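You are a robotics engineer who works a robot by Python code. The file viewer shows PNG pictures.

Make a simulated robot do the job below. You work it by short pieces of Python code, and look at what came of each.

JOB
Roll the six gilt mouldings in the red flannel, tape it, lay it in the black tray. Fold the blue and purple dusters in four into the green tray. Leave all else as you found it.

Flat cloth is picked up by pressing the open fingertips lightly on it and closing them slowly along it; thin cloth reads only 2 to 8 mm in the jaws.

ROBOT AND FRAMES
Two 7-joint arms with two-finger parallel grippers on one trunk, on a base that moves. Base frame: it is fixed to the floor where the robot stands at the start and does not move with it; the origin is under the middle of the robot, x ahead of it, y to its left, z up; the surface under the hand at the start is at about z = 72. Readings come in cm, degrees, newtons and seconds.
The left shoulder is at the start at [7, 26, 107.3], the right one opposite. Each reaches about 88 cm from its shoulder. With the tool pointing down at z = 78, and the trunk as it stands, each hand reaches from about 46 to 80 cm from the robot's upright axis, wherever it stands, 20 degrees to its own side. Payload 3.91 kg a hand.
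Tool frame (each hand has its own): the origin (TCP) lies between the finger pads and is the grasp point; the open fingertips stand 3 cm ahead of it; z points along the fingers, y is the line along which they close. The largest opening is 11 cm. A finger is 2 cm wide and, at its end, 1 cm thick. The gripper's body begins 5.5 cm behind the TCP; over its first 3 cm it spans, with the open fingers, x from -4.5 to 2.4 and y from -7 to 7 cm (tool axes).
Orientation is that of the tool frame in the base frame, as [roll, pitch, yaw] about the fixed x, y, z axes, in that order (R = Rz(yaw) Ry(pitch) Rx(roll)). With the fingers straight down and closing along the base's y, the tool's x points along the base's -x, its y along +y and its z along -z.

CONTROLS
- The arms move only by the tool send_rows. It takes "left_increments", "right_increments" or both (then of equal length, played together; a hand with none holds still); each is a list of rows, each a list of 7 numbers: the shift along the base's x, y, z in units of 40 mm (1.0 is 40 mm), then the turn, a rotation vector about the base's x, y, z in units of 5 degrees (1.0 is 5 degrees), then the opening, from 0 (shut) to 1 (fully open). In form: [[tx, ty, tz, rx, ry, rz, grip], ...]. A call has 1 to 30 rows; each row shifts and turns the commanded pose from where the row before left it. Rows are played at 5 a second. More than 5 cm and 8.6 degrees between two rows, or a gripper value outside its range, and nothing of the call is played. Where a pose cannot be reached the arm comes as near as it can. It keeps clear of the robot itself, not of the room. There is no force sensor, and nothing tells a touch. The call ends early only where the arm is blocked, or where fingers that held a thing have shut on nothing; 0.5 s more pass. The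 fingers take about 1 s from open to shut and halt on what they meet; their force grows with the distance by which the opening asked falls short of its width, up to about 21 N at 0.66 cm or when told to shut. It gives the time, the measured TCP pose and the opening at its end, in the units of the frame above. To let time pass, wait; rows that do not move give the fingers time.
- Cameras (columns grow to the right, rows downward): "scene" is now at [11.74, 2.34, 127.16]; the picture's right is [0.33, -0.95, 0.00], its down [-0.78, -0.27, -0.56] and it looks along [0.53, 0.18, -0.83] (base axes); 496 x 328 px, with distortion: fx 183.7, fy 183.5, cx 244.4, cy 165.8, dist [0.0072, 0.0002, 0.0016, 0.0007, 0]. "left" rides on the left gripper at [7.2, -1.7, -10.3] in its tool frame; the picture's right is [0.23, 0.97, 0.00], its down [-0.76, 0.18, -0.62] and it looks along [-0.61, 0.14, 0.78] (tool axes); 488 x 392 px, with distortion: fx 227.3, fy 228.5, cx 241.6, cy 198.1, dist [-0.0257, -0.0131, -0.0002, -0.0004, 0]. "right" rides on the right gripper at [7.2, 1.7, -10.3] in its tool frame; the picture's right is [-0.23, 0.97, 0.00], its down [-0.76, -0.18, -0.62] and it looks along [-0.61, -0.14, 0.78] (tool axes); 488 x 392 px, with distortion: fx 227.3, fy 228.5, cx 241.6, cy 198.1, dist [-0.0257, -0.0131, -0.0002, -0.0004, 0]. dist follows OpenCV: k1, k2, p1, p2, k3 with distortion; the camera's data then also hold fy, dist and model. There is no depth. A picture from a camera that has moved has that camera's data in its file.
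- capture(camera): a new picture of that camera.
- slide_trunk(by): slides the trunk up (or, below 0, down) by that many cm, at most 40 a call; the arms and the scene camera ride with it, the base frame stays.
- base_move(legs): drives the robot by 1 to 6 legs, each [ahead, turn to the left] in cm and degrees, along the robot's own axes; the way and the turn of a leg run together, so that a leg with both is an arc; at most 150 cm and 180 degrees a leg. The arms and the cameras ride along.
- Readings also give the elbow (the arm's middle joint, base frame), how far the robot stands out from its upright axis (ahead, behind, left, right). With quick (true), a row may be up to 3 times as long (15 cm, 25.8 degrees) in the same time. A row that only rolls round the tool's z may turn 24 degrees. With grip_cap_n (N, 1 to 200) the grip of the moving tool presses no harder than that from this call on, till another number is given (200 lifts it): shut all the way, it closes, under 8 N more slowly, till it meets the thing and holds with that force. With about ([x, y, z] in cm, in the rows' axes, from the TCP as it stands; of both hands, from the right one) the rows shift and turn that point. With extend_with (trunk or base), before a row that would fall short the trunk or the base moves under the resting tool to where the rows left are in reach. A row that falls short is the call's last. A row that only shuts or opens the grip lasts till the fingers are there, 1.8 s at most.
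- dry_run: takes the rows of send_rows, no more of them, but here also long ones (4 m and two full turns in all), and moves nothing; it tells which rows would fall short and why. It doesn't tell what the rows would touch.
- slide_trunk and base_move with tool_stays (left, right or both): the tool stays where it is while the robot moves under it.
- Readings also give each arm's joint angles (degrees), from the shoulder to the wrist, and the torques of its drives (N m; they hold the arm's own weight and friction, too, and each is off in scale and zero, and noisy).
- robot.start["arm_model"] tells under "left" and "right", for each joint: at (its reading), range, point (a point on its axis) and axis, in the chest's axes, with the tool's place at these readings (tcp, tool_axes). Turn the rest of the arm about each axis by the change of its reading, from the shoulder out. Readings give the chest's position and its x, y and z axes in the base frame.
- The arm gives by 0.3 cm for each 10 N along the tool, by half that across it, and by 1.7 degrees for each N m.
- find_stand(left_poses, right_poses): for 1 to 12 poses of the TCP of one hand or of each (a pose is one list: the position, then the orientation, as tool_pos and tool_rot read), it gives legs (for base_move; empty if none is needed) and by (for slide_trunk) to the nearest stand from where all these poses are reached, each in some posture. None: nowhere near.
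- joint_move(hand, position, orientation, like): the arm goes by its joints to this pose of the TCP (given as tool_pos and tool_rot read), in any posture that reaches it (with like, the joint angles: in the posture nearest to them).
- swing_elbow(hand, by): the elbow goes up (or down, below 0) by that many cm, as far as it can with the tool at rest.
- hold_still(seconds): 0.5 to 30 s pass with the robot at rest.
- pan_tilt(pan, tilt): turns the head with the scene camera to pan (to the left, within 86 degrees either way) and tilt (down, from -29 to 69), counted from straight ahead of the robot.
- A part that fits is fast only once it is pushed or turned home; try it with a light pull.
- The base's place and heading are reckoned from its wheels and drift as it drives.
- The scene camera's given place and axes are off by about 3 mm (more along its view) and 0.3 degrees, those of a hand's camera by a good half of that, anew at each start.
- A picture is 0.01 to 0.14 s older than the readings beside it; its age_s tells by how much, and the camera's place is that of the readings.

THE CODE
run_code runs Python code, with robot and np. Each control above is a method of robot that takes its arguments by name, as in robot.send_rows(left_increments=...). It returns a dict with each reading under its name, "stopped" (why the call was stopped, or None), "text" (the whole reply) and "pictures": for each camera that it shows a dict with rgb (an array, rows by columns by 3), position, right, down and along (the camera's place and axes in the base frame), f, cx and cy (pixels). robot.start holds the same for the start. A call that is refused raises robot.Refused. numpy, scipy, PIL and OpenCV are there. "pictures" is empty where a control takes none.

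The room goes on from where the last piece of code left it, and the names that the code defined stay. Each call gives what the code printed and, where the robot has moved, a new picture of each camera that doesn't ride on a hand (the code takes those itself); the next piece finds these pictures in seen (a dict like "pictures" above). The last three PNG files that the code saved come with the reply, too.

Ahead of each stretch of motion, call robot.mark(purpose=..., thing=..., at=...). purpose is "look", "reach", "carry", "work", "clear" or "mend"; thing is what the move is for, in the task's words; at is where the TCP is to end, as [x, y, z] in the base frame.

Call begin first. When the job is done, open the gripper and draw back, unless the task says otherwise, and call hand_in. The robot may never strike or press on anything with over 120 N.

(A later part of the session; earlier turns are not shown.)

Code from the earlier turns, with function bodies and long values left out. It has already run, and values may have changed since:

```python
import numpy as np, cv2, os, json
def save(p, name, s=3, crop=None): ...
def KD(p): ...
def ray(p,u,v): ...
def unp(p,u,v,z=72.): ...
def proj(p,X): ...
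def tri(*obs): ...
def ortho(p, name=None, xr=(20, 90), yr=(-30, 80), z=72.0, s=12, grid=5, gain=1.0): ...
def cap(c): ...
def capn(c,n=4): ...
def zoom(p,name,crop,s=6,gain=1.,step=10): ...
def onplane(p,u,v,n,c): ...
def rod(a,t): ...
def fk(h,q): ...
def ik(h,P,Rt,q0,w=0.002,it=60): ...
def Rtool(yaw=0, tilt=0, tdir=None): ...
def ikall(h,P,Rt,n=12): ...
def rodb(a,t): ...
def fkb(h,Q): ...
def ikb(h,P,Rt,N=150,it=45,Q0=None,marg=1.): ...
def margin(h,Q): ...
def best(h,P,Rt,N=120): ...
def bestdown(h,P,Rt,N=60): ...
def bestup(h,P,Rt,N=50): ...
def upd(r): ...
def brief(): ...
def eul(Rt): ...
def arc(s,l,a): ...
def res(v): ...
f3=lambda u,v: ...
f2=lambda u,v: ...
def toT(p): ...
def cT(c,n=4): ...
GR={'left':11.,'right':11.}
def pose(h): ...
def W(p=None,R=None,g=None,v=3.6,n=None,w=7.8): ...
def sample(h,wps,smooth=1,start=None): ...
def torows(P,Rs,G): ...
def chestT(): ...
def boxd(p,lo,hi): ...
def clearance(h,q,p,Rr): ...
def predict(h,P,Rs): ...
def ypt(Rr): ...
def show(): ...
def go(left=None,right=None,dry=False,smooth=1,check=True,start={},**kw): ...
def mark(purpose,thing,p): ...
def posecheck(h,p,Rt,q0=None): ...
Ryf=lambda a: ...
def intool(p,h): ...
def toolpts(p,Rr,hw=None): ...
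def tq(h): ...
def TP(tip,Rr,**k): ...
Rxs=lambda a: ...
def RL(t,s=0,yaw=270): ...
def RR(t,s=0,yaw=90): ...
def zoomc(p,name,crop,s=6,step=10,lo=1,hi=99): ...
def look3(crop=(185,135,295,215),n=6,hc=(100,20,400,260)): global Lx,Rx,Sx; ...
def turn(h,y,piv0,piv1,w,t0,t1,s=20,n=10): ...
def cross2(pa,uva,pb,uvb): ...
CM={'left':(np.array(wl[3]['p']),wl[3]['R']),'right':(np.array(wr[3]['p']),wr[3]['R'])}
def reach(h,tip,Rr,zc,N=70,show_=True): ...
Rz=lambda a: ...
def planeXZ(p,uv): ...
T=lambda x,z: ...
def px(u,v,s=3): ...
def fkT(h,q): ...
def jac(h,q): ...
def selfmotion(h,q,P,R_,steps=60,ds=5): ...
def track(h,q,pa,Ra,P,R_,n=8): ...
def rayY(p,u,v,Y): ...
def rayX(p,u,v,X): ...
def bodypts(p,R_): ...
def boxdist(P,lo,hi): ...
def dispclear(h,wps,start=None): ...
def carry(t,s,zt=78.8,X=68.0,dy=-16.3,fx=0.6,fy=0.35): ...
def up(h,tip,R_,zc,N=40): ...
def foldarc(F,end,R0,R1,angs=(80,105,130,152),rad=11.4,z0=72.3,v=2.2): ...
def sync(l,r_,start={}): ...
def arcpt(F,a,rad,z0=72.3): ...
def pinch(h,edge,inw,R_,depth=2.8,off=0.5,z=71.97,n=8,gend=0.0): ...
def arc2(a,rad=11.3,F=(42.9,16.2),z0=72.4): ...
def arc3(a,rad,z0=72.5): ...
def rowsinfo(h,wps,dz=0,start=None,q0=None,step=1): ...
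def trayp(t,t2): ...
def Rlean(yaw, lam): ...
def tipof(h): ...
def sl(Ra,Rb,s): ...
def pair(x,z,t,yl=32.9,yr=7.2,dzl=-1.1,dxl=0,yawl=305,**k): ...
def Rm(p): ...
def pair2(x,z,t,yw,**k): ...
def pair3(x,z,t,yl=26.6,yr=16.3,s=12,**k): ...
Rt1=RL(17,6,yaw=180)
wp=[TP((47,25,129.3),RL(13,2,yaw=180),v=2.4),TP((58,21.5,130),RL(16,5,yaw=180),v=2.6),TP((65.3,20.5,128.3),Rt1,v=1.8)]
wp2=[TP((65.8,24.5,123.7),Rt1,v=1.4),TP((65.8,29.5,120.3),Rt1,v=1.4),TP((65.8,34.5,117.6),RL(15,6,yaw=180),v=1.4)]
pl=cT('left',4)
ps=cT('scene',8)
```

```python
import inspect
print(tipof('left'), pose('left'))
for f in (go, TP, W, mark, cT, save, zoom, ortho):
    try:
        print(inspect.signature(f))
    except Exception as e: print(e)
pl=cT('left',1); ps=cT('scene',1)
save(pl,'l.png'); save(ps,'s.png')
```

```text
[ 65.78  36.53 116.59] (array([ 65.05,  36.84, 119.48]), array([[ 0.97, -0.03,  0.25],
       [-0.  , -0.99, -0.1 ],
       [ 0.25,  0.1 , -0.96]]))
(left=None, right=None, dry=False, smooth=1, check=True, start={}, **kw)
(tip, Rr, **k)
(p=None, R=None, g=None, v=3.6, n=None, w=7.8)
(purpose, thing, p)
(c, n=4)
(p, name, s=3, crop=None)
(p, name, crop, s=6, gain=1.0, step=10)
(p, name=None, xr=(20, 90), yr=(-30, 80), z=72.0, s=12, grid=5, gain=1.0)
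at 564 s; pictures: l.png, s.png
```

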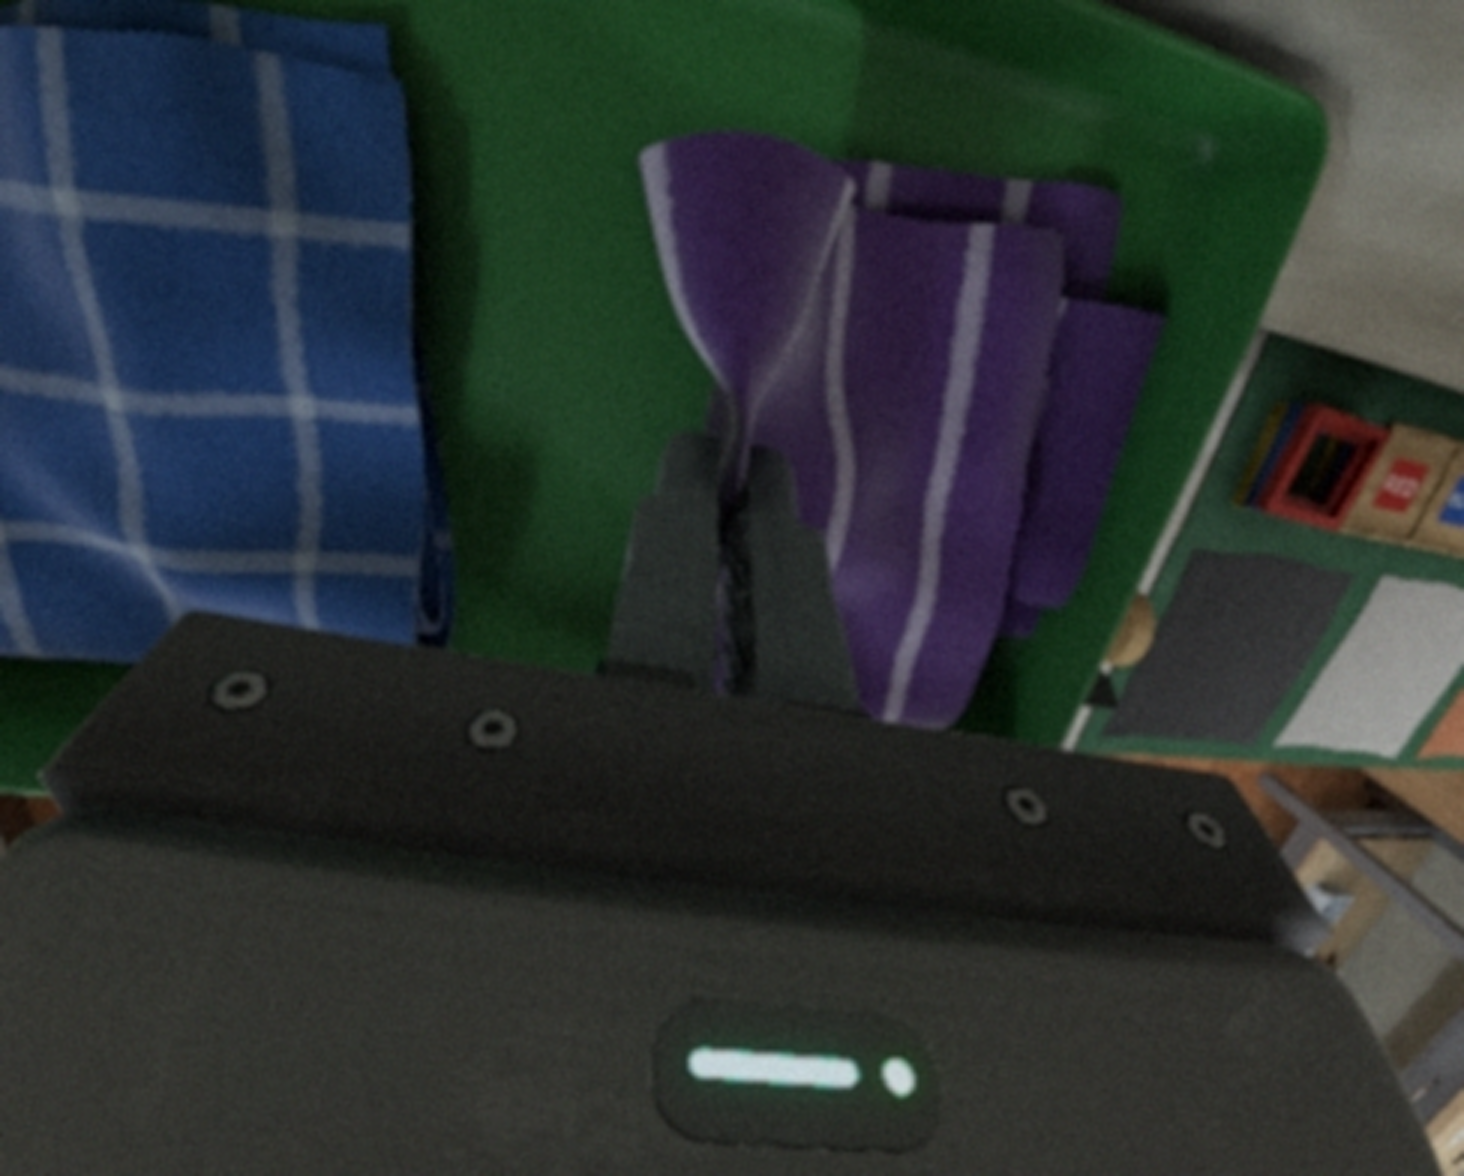

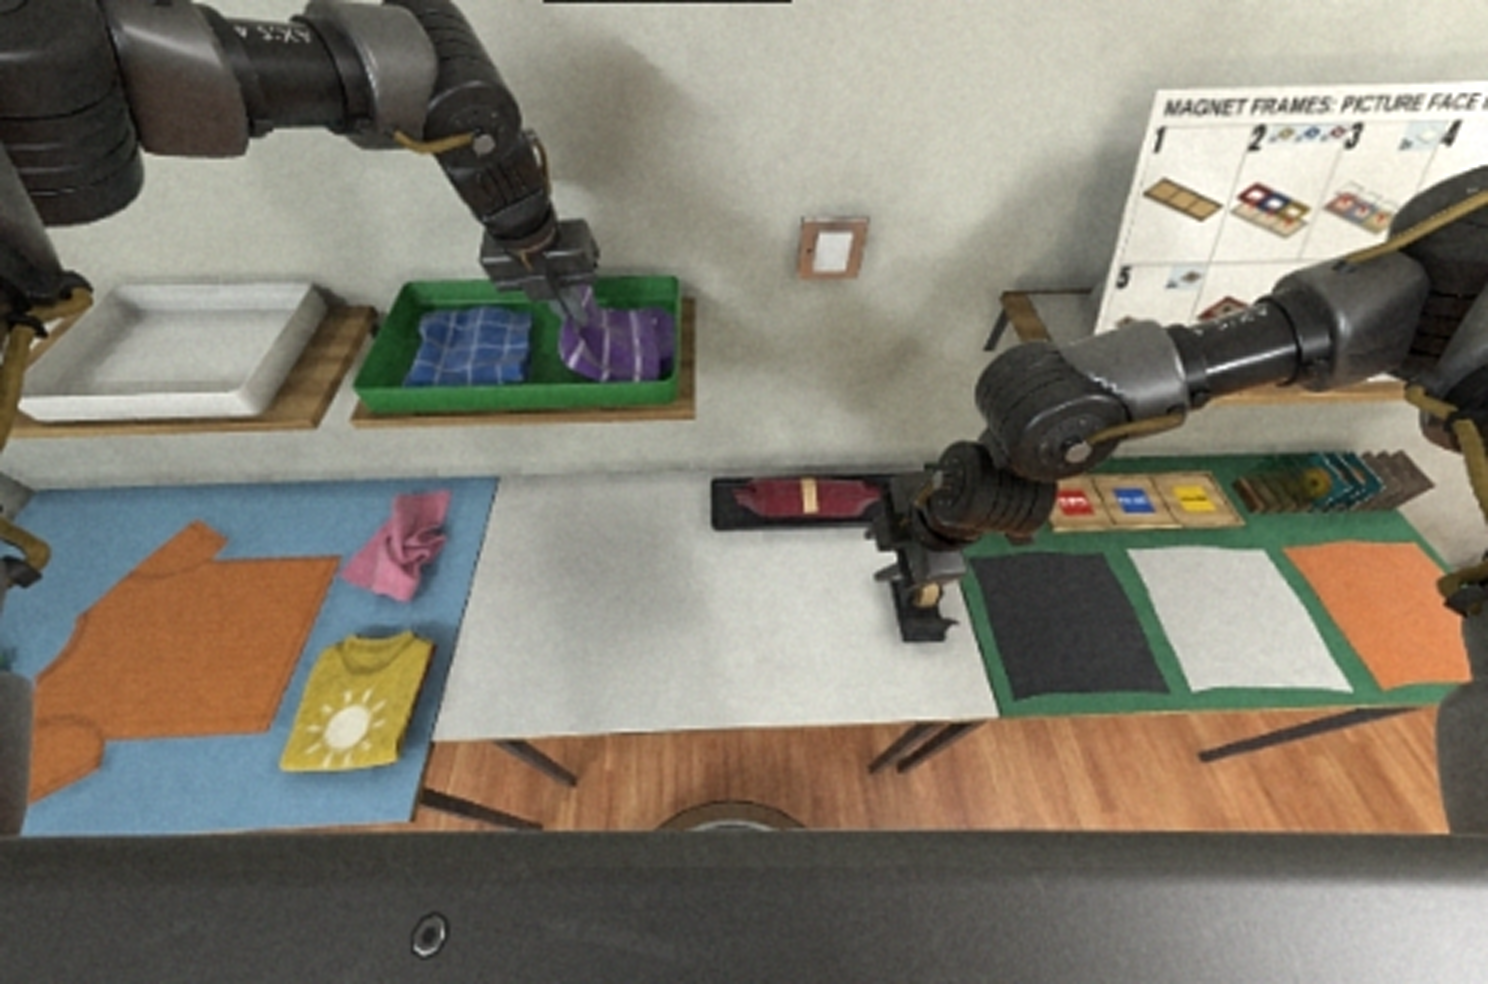

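```python
ortho(pl,'ol.png',xr=(52,80),yr=(20,62),z=113.0,s=30,grid=2,gain=1.8)
zoom(ps,'zs.png',(110,85,240,145),s=11,gain=1.2)
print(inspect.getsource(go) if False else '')
print(CM['left'])
```

```text
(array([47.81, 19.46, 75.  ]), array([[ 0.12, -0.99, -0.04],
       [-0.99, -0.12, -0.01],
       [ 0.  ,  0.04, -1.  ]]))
at 564 s; pictures: ol.png, zs.png
```

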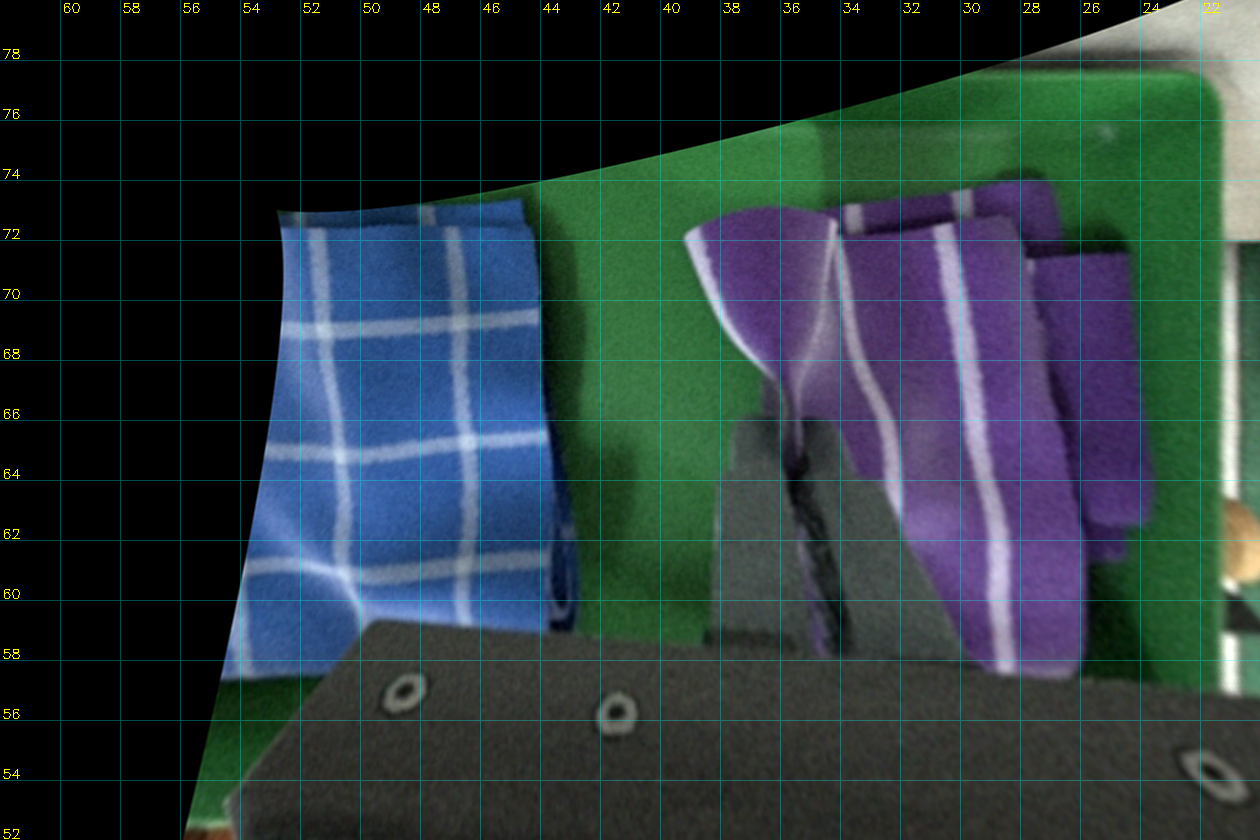

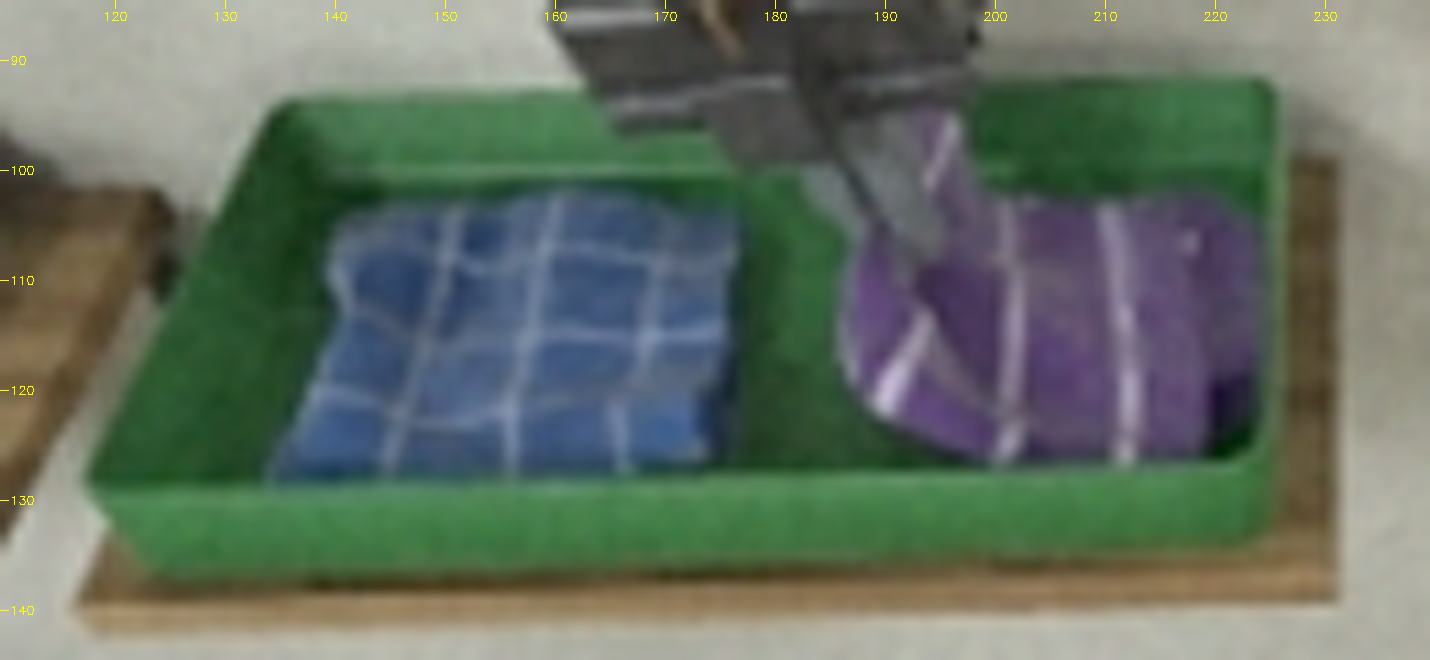

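```python
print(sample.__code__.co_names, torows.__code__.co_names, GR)
Rh=RL(14,6,yaw=180)
wl=[TP([66.2,38.4,116.1],Rh,g=0,n=4), TP([66.2,38.7,115.4],Rh,g=0,n=2)]
go(left=wl,dry=True)
```

```text
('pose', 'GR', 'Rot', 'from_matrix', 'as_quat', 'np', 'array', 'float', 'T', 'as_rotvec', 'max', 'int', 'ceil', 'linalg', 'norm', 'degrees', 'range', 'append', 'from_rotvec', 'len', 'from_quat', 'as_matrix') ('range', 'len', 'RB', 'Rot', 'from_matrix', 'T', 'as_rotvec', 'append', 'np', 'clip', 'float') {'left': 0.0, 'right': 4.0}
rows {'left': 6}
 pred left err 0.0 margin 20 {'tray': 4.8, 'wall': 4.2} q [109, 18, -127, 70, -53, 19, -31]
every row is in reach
at 564 s; pictures: scene
```

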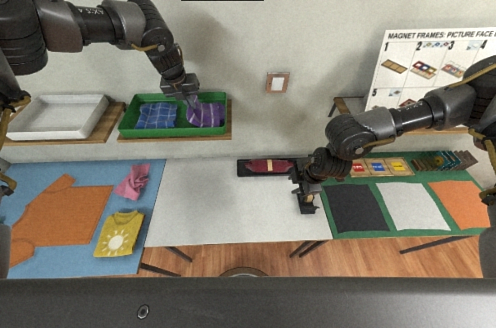

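```python
mark('carry','purple duster',np.array([66.2,38.7,115.4])-3*Rh[:,2])
go(left=wl)
print(tipof('left'))
pl=cT('left',2); ps=cT('scene',2)
save(pl,'l.png')
ortho(pl,'ol.png',xr=(52,80),yr=(20,62),z=113.0,s=30,grid=2,gain=1.8)
zoom(ps,'zs.png',(110,85,240,145),s=11,gain=1.2)
```

```text
t 565.5 stopped None chest z 140.22
  left [ 65.54  39.01 118.35] yaw/tilt/dir (179.2, 14.9, -24) w 0.41 q [109, 18, -127, 69, -53, 19, -32] tq [27.24, -0.72, 5.62, -3.17, 0.37] {'tray': 4.9, 'wall': 4.0}
  right [ 38.22   0.45 105.31] yaw/tilt/dir (97.2, 17.5, 36) w 4.0 q [96, 32, -123, 127, -51, -27, 77] tq [16.56, -0.72, 7.27, 2.19, 0.42] {}
[ 66.25  38.69 115.45]
at 566 s; pictures: scene, l.png, ol.png, zs.png
```

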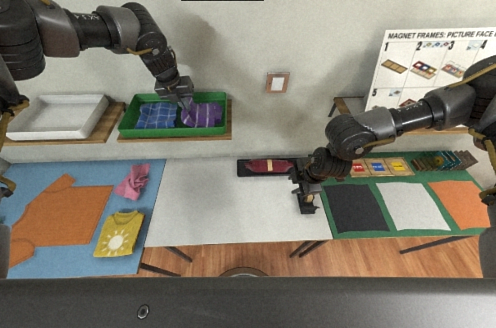

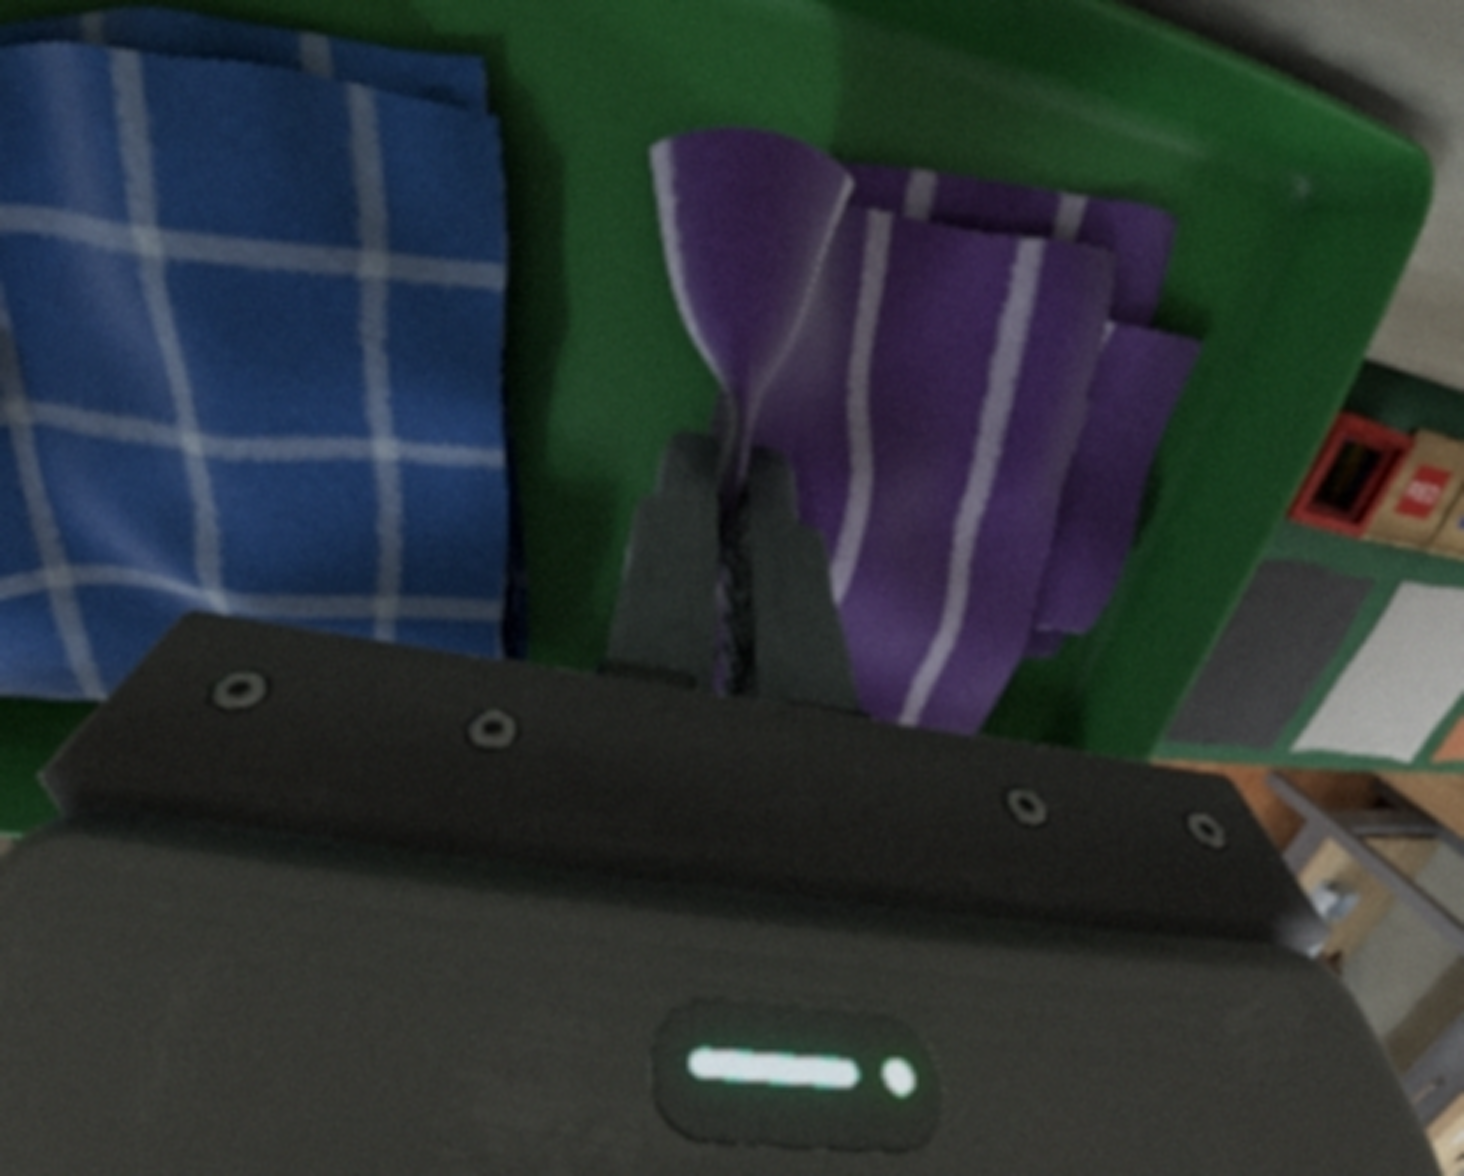

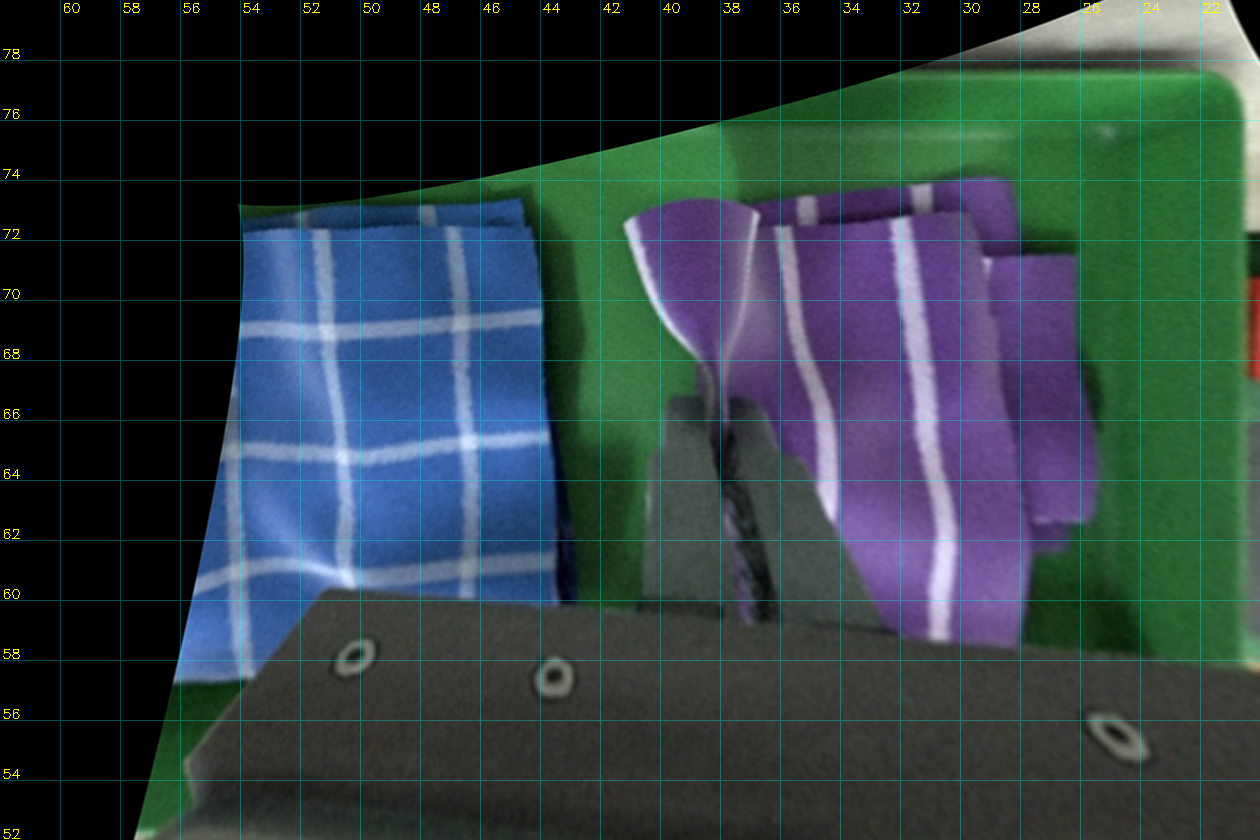

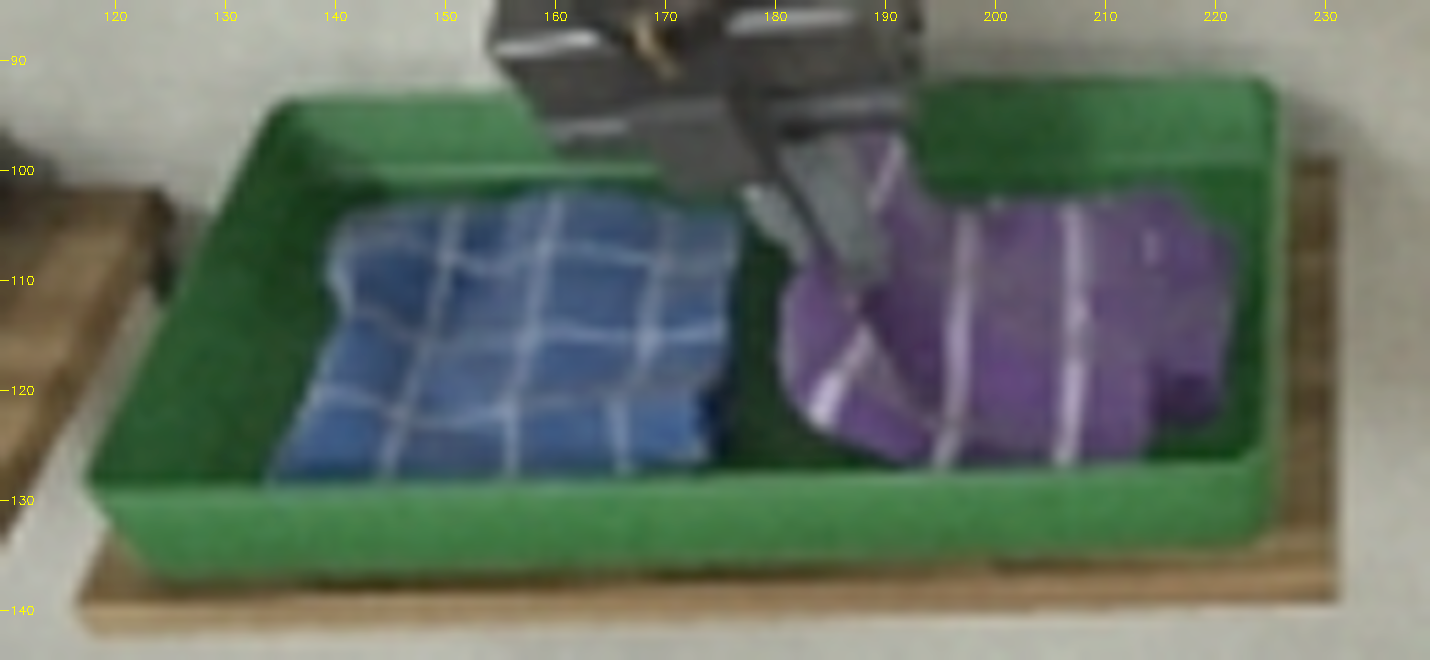

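```python
wl=[TP([66.2,40.2,115.5],Rh,g=3.6,n=5), TP([66.0,41.4,117.6],Rh,g=3.6,n=3), TP([63.5,41.0,123.5],RL(18,6,yaw=180),g=3.6,n=4)]
mark('clear','purple duster',np.array([63.5,41.0,123.5])-3*RL(18,6,yaw=180)[:,2])
go(left=wl)
print(tipof('left'))
pl=cT('left',2); ps=cT('scene',2)
save(pl,'l.png')
ortho(pl,'ol.png',xr=(52,80),yr=(20,62),z=113.0,s=30,grid=2,gain=1.8)
zoom(ps,'zs.png',(110,85,240,145),s=11,gain=1.2)
```

```text
t 568.4 stopped None chest z 140.22
  left [ 62.5   41.32 126.36] yaw/tilt/dir (179.0, 18.8, -19) w 3.59 q [118, 25, -124, 83, -58, 16, -29] tq [24.15, -2.77, 6.53, -3.28, 0.31] {}
  right [ 38.18   0.45 105.32] yaw/tilt/dir (97.2, 17.5, 36) w 4.0 q [96, 32, -123, 127, -51, -27, 77] tq [16.64, -0.82, 7.27, 2.46, 0.37] {}
[ 63.41  41.01 123.52]
at 568 s; pictures: scene, l.png, ol.png, zs.png
```

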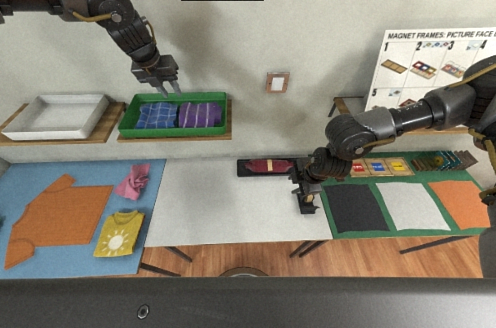

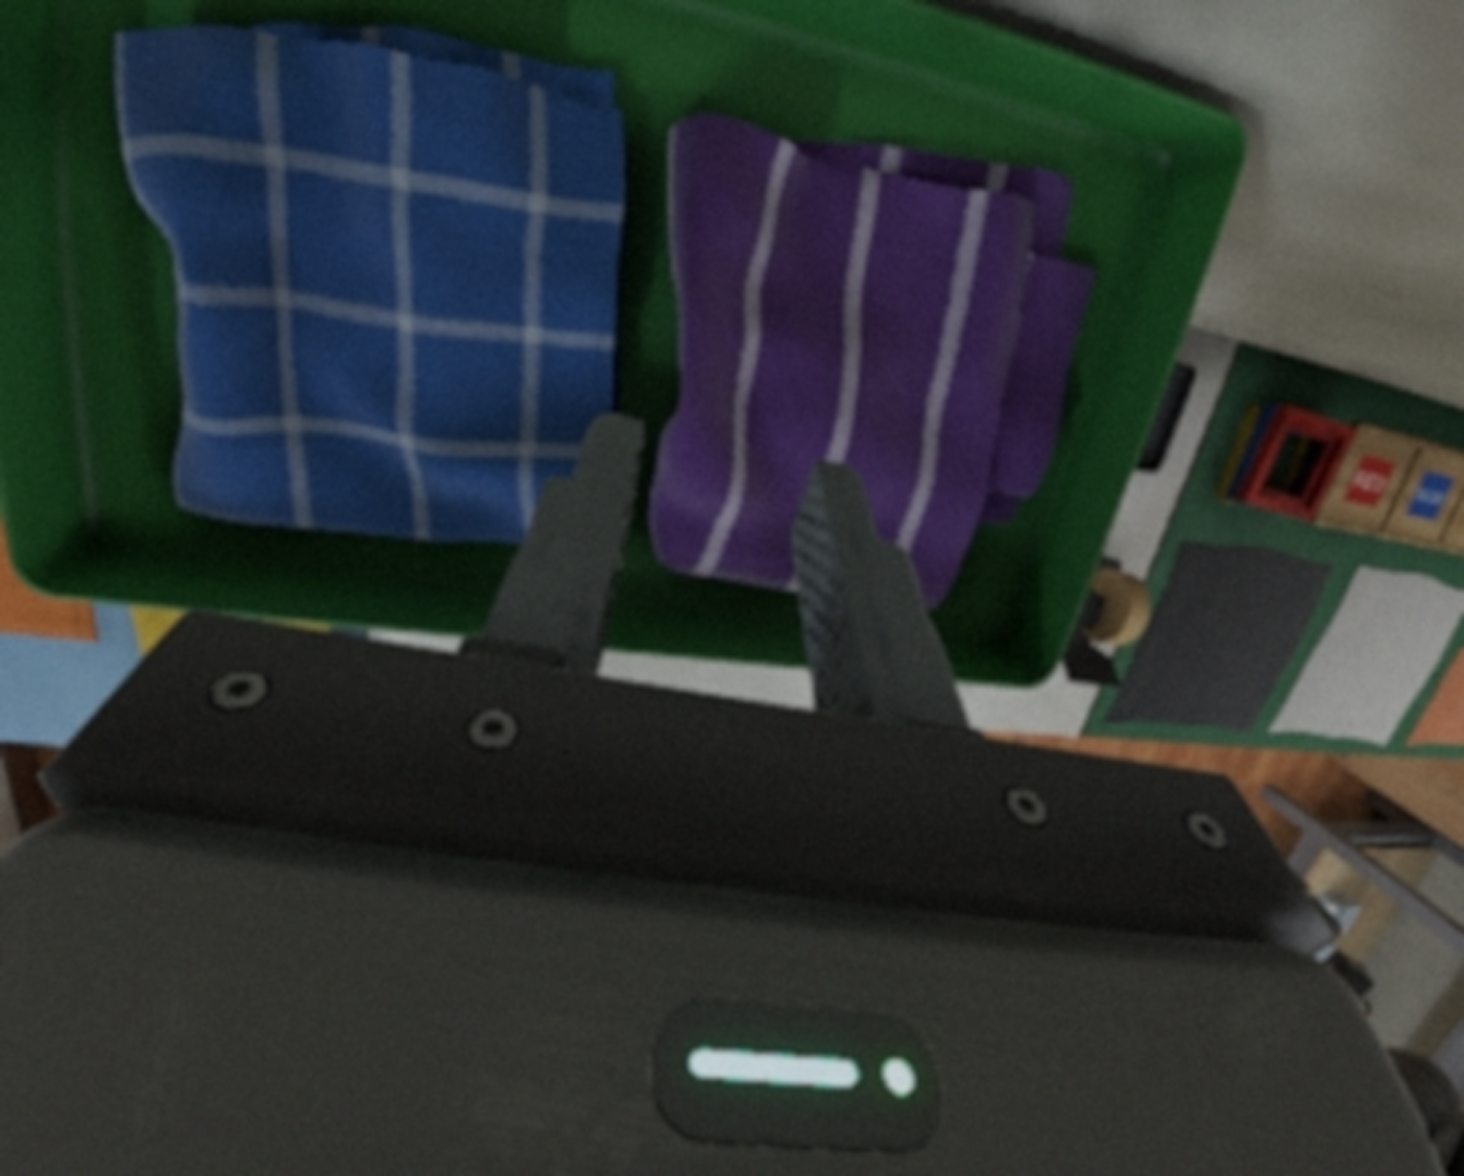

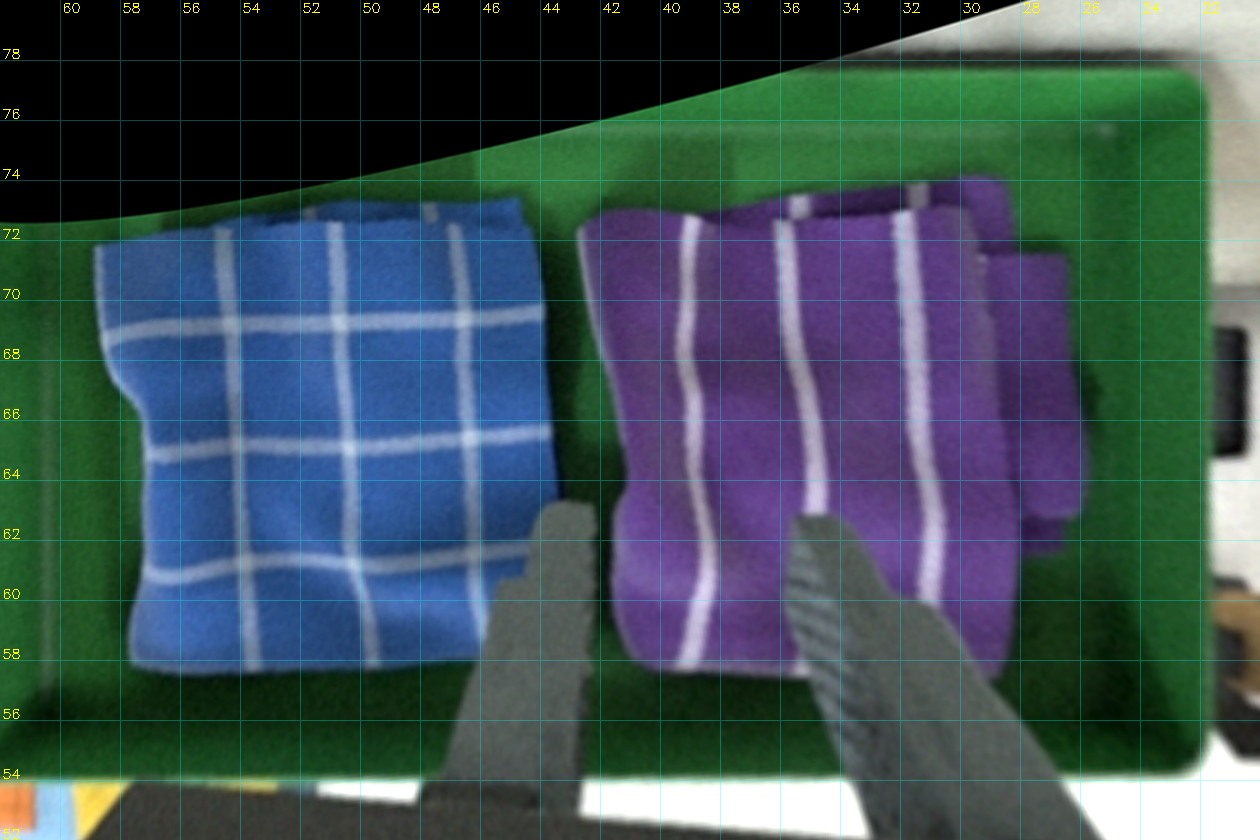

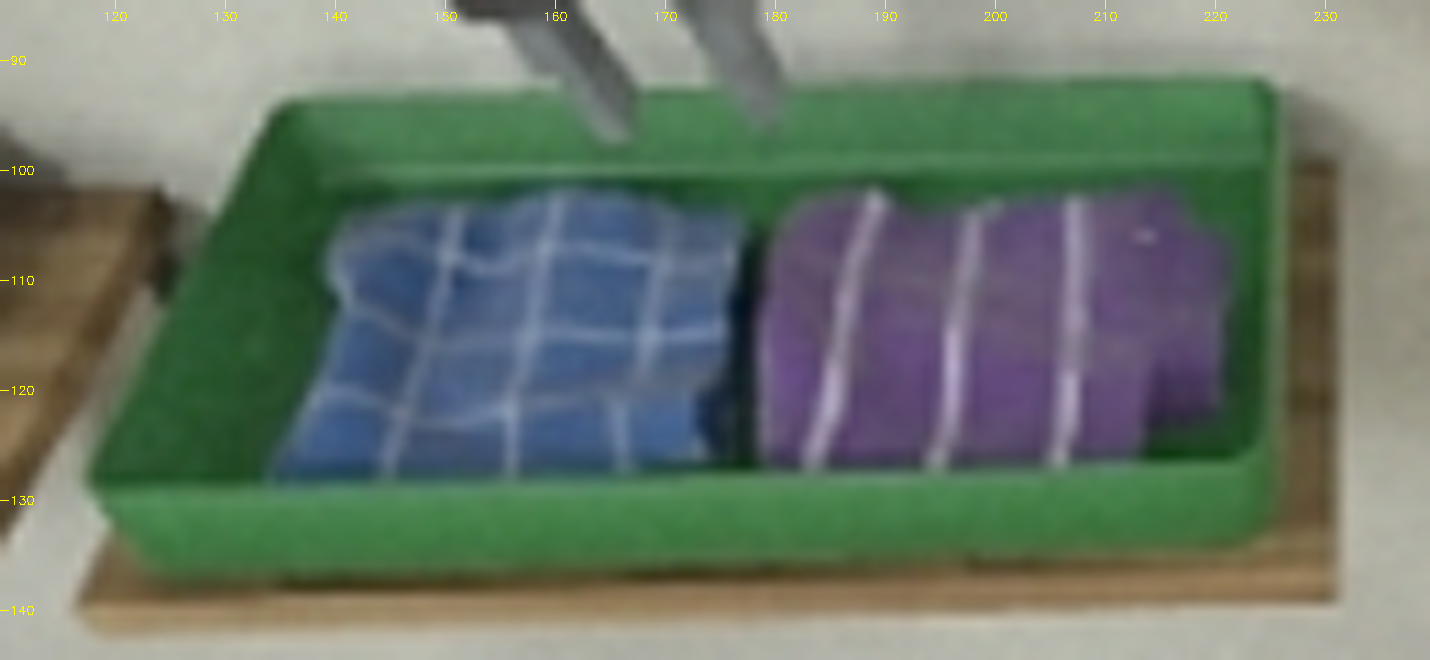

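```python
pl=cT('left',10); ps=cT('scene',10)
zoom(pl,'zl.png',(205,25,385,225),s=7,gain=2.4)
zoom(ps,'zs.png',(172,92,232,138),s=22,gain=1.4)
print(pl['position'], ps['position'])
```

```text
[ 66.39  44.06 138.17] [  7.39  19.44 160.23]
at 568 s; pictures: zl.png, zs.png
```

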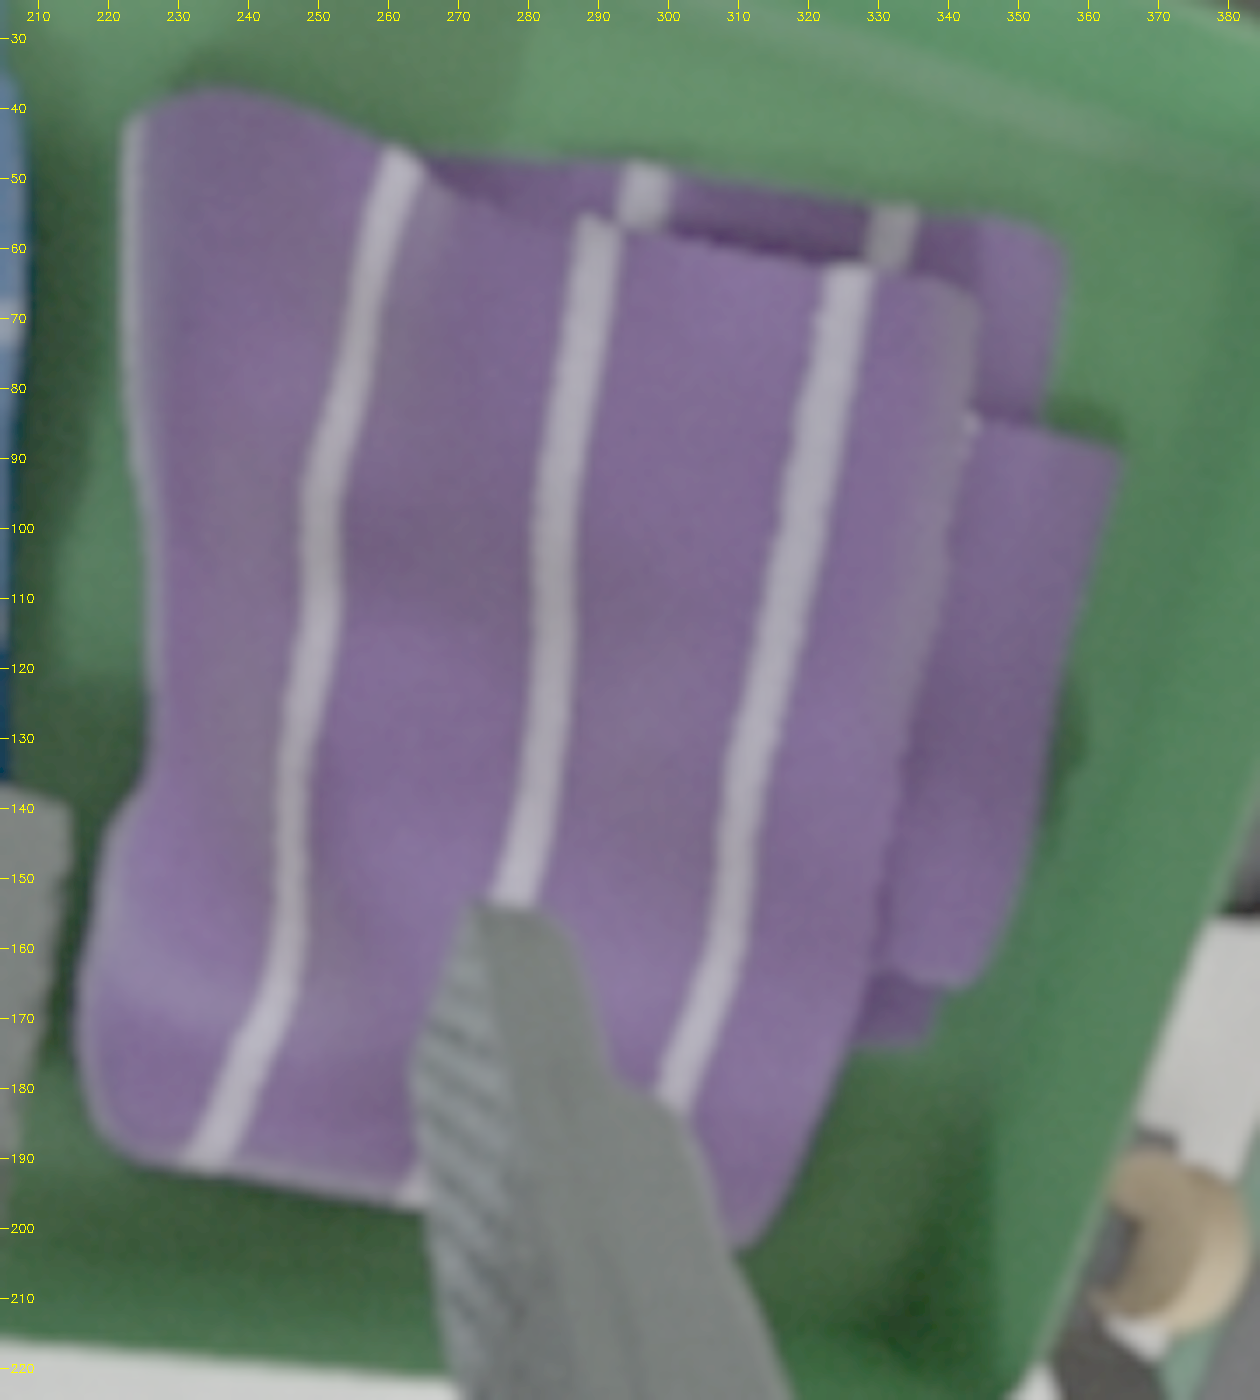

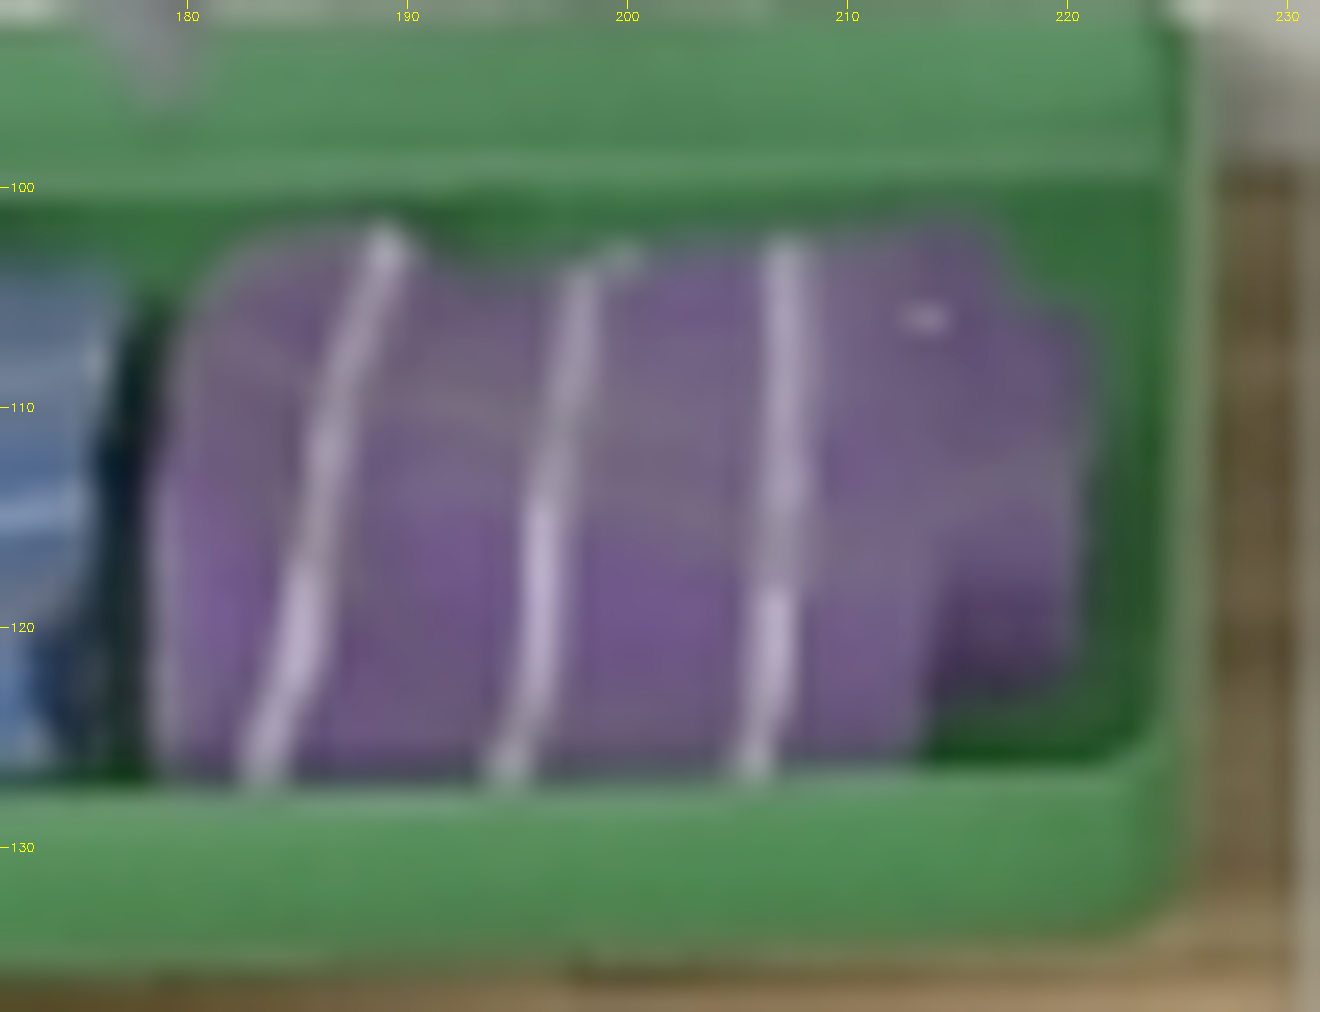

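```python
prs={'stripe3 far':((326,63),(207.3,102.7)),'stripe2 far':((290,56),(197.8,104)),'stripe1 far':((262,47),(189,102.3)),
'inner corner':((365,90),(221.3,106)),'dot':((343,85),(213.5,106)),'bottom corner':((355,58),(216,101.5)),'bottom stripe2':((297,48),(199.8,103))}
for k,(a,b) in prs.items():
    print(k, tri((pl,*a),(ps,*b)))
# height profile along stripes
def stripe(p, u0, vs, half=6):
    g=p['rgb'].astype(float)[...,1]
    out=[]; u=u0
    for v in vs:
        uu=np.arange(int(round(u))-half,int(round(u))+half+1)
        w=g[v,uu]-np.median(g[v,uu]); w=np.clip(w-0.4*w.max(),0,None)
        u=(uu*w).sum()/w.sum(); out.append((u,v))
    return np.array(out)
SL=[stripe(pl,262,range(49,189),9),stripe(pl,290,range(58,152),9),stripe(pl,326,range(65,181),9)]
SS=[stripe(ps,189,range(103,127),4),stripe(ps,198,range(105,127),4),stripe(ps,207,range(104,127),4)]
for sl_,ss_ in zip(SL,SS):
    print('stripe')
    for u,v in sl_[::10]:
        best=None
        for z in np.arange(111.5,118,0.05):
            P_=unp(pl,u,v,z); q_=np.array(proj(ps,P_)).ravel()[:2]
            if q_[1]<ss_[0,1]-1 or q_[1]>ss_[-1,1]+1: continue
            e=abs(np.interp(q_[1],ss_[:,1],ss_[:,0])-q_[0])
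            if best is None or e<best[0]: best=(e,P_)
        if best: print('  ',np.round(best[1],1),round(best[0],2))
```

```text
stripe3 far (array([ 72.73,  32.26, 113.33]), [0.2, 0.2])
stripe2 far (array([ 72.52,  36.16, 112.96]), [0.25, 0.25])
stripe1 far (array([ 72.35,  39.42, 114.01]), [0.31, 0.31])
inner corner (array([ 71.36,  26.49, 112.68]), [0.29, 0.29])
dot (array([ 71.16,  29.58, 112.95]), [0.35, 0.35])
bottom corner (array([ 74.1 ,  28.86, 112.82]), [0.18, 0.18])
bottom stripe2 (array([ 73.45,  35.51, 112.73]), [0.22, 0.22])
stripe
   [ 72.4  39.1 113.9] 1.44
   [ 71.3  39.4 114.6] 0.02
   [ 70.5  39.4 114.5] 0.03
   [ 69.6  39.4 114.5] 0.01
   [ 68.7  39.5 114.5] 0.04
   [ 67.8  39.5 114.7] 0.01
   [ 66.9  39.3 115. ] 0.02
   [ 66.   39.3 115.1] 0.04
   [ 65.   39.3 115.2] 0.0
   [ 64.1  39.2 115.1] 0.02
   [ 63.1  39.1 115.4] 0.01
   [ 62.2  39.  115.6] 0.01
   [ 61.1  39.  115.5] 0.03
   [ 59.8  39.1 114.8] 0.02
stripe
   [ 72.6  35.8 112.7] 1.36
   [ 71.5  36.  113.5] 0.31
   [ 70.5  35.9 113.6] 0.03
   [ 69.6  35.9 113.7] 0.01
   [ 68.7  35.8 113.8] 0.01
   [ 67.7  35.7 114. ] 0.03
   [ 66.7  35.6 114.4] 0.01
   [ 65.8  35.5 114.7] 0.03
   [ 64.8  35.5 114.9] 0.02
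   [ 63.7  35.5 114.9] 0.0
stripe
   [ 72.8  31.9 112.9] 1.54
   [ 71.6  32.2 113.8] 0.22
   [ 70.7  32.2 113.9] 0.01
   [ 69.7  32.1 113.9] 0.02
   [ 68.7  32.  113.9] 0.02
   [ 67.7  31.9 113.9] 0.03
   [ 66.7  31.9 113.9] 0.03
   [ 65.6  31.7 113.8] 0.03
   [ 64.5  31.7 113.9] 0.01
   [ 63.5  31.6 114.3] 0.02
   [ 62.3  31.6 114.3] 0.02
   [ 61.1  31.6 114.1] 0.02
at 568 s; pictures: none, as the robot has not moved
```

```python
Rb=RL(22,6,yaw=180)
wl=[TP([56,40,126],RL(20,6,yaw=180),g=7,n=4), TP([45,38,127],Rb,g=11,n=5)]
p_r,R_r=pose('right')
wr=[W(p_r,R_r,g=11,n=9)]
go(left=wl,right=wr,dry=True)
rowsinfo('left',wl,step=2)
```

```text
rows {'left': 9, 'right': 9}
 pred left err 0.0 margin 13 {'wall': 7.9} q [131, 33, -115, 131, -64, 3, 6]
 pred right err 0.0 margin 17 {} q [96, 31, -123, 127, -51, -27, 78]
every row is in reach
0 [ 63.4  41.  123.5] [ 118   25 -123   83  -58   15  -29] 0.0 {}
2 [ 59.7  40.5 124.8] [ 122   29 -121   94  -59   11  -23] 0.0 {}
4 [ 55.9  40.  125.9] [ 125   31 -120  105  -61    8  -16] 0.0 {}
6 [ 51.6  39.2 126.4] [ 127   33 -118  115  -62    5   -8] 0.0 {}
8 [ 47.2  38.4 126.8] [ 130   34 -116  126  -63    3    1] 0.0 {}
at 568 s; pictures: scene
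```

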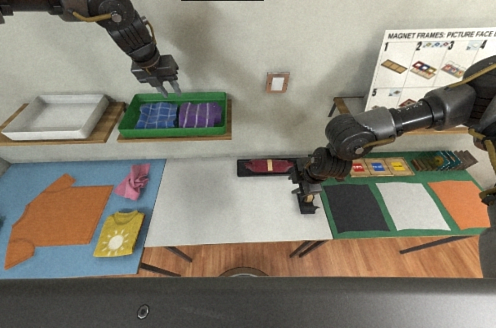

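```python
zoom(pl,'zl.png',(25,0,225,200),s=6,gain=2.2)
pr=cT('right',6)
save(pr,'r.png')
zoom(ps,'zs.png',(228,148,330,220),s=13,gain=1.4)
```

```text
at 568 s; pictures: zl.png, r.png, zs.png
```

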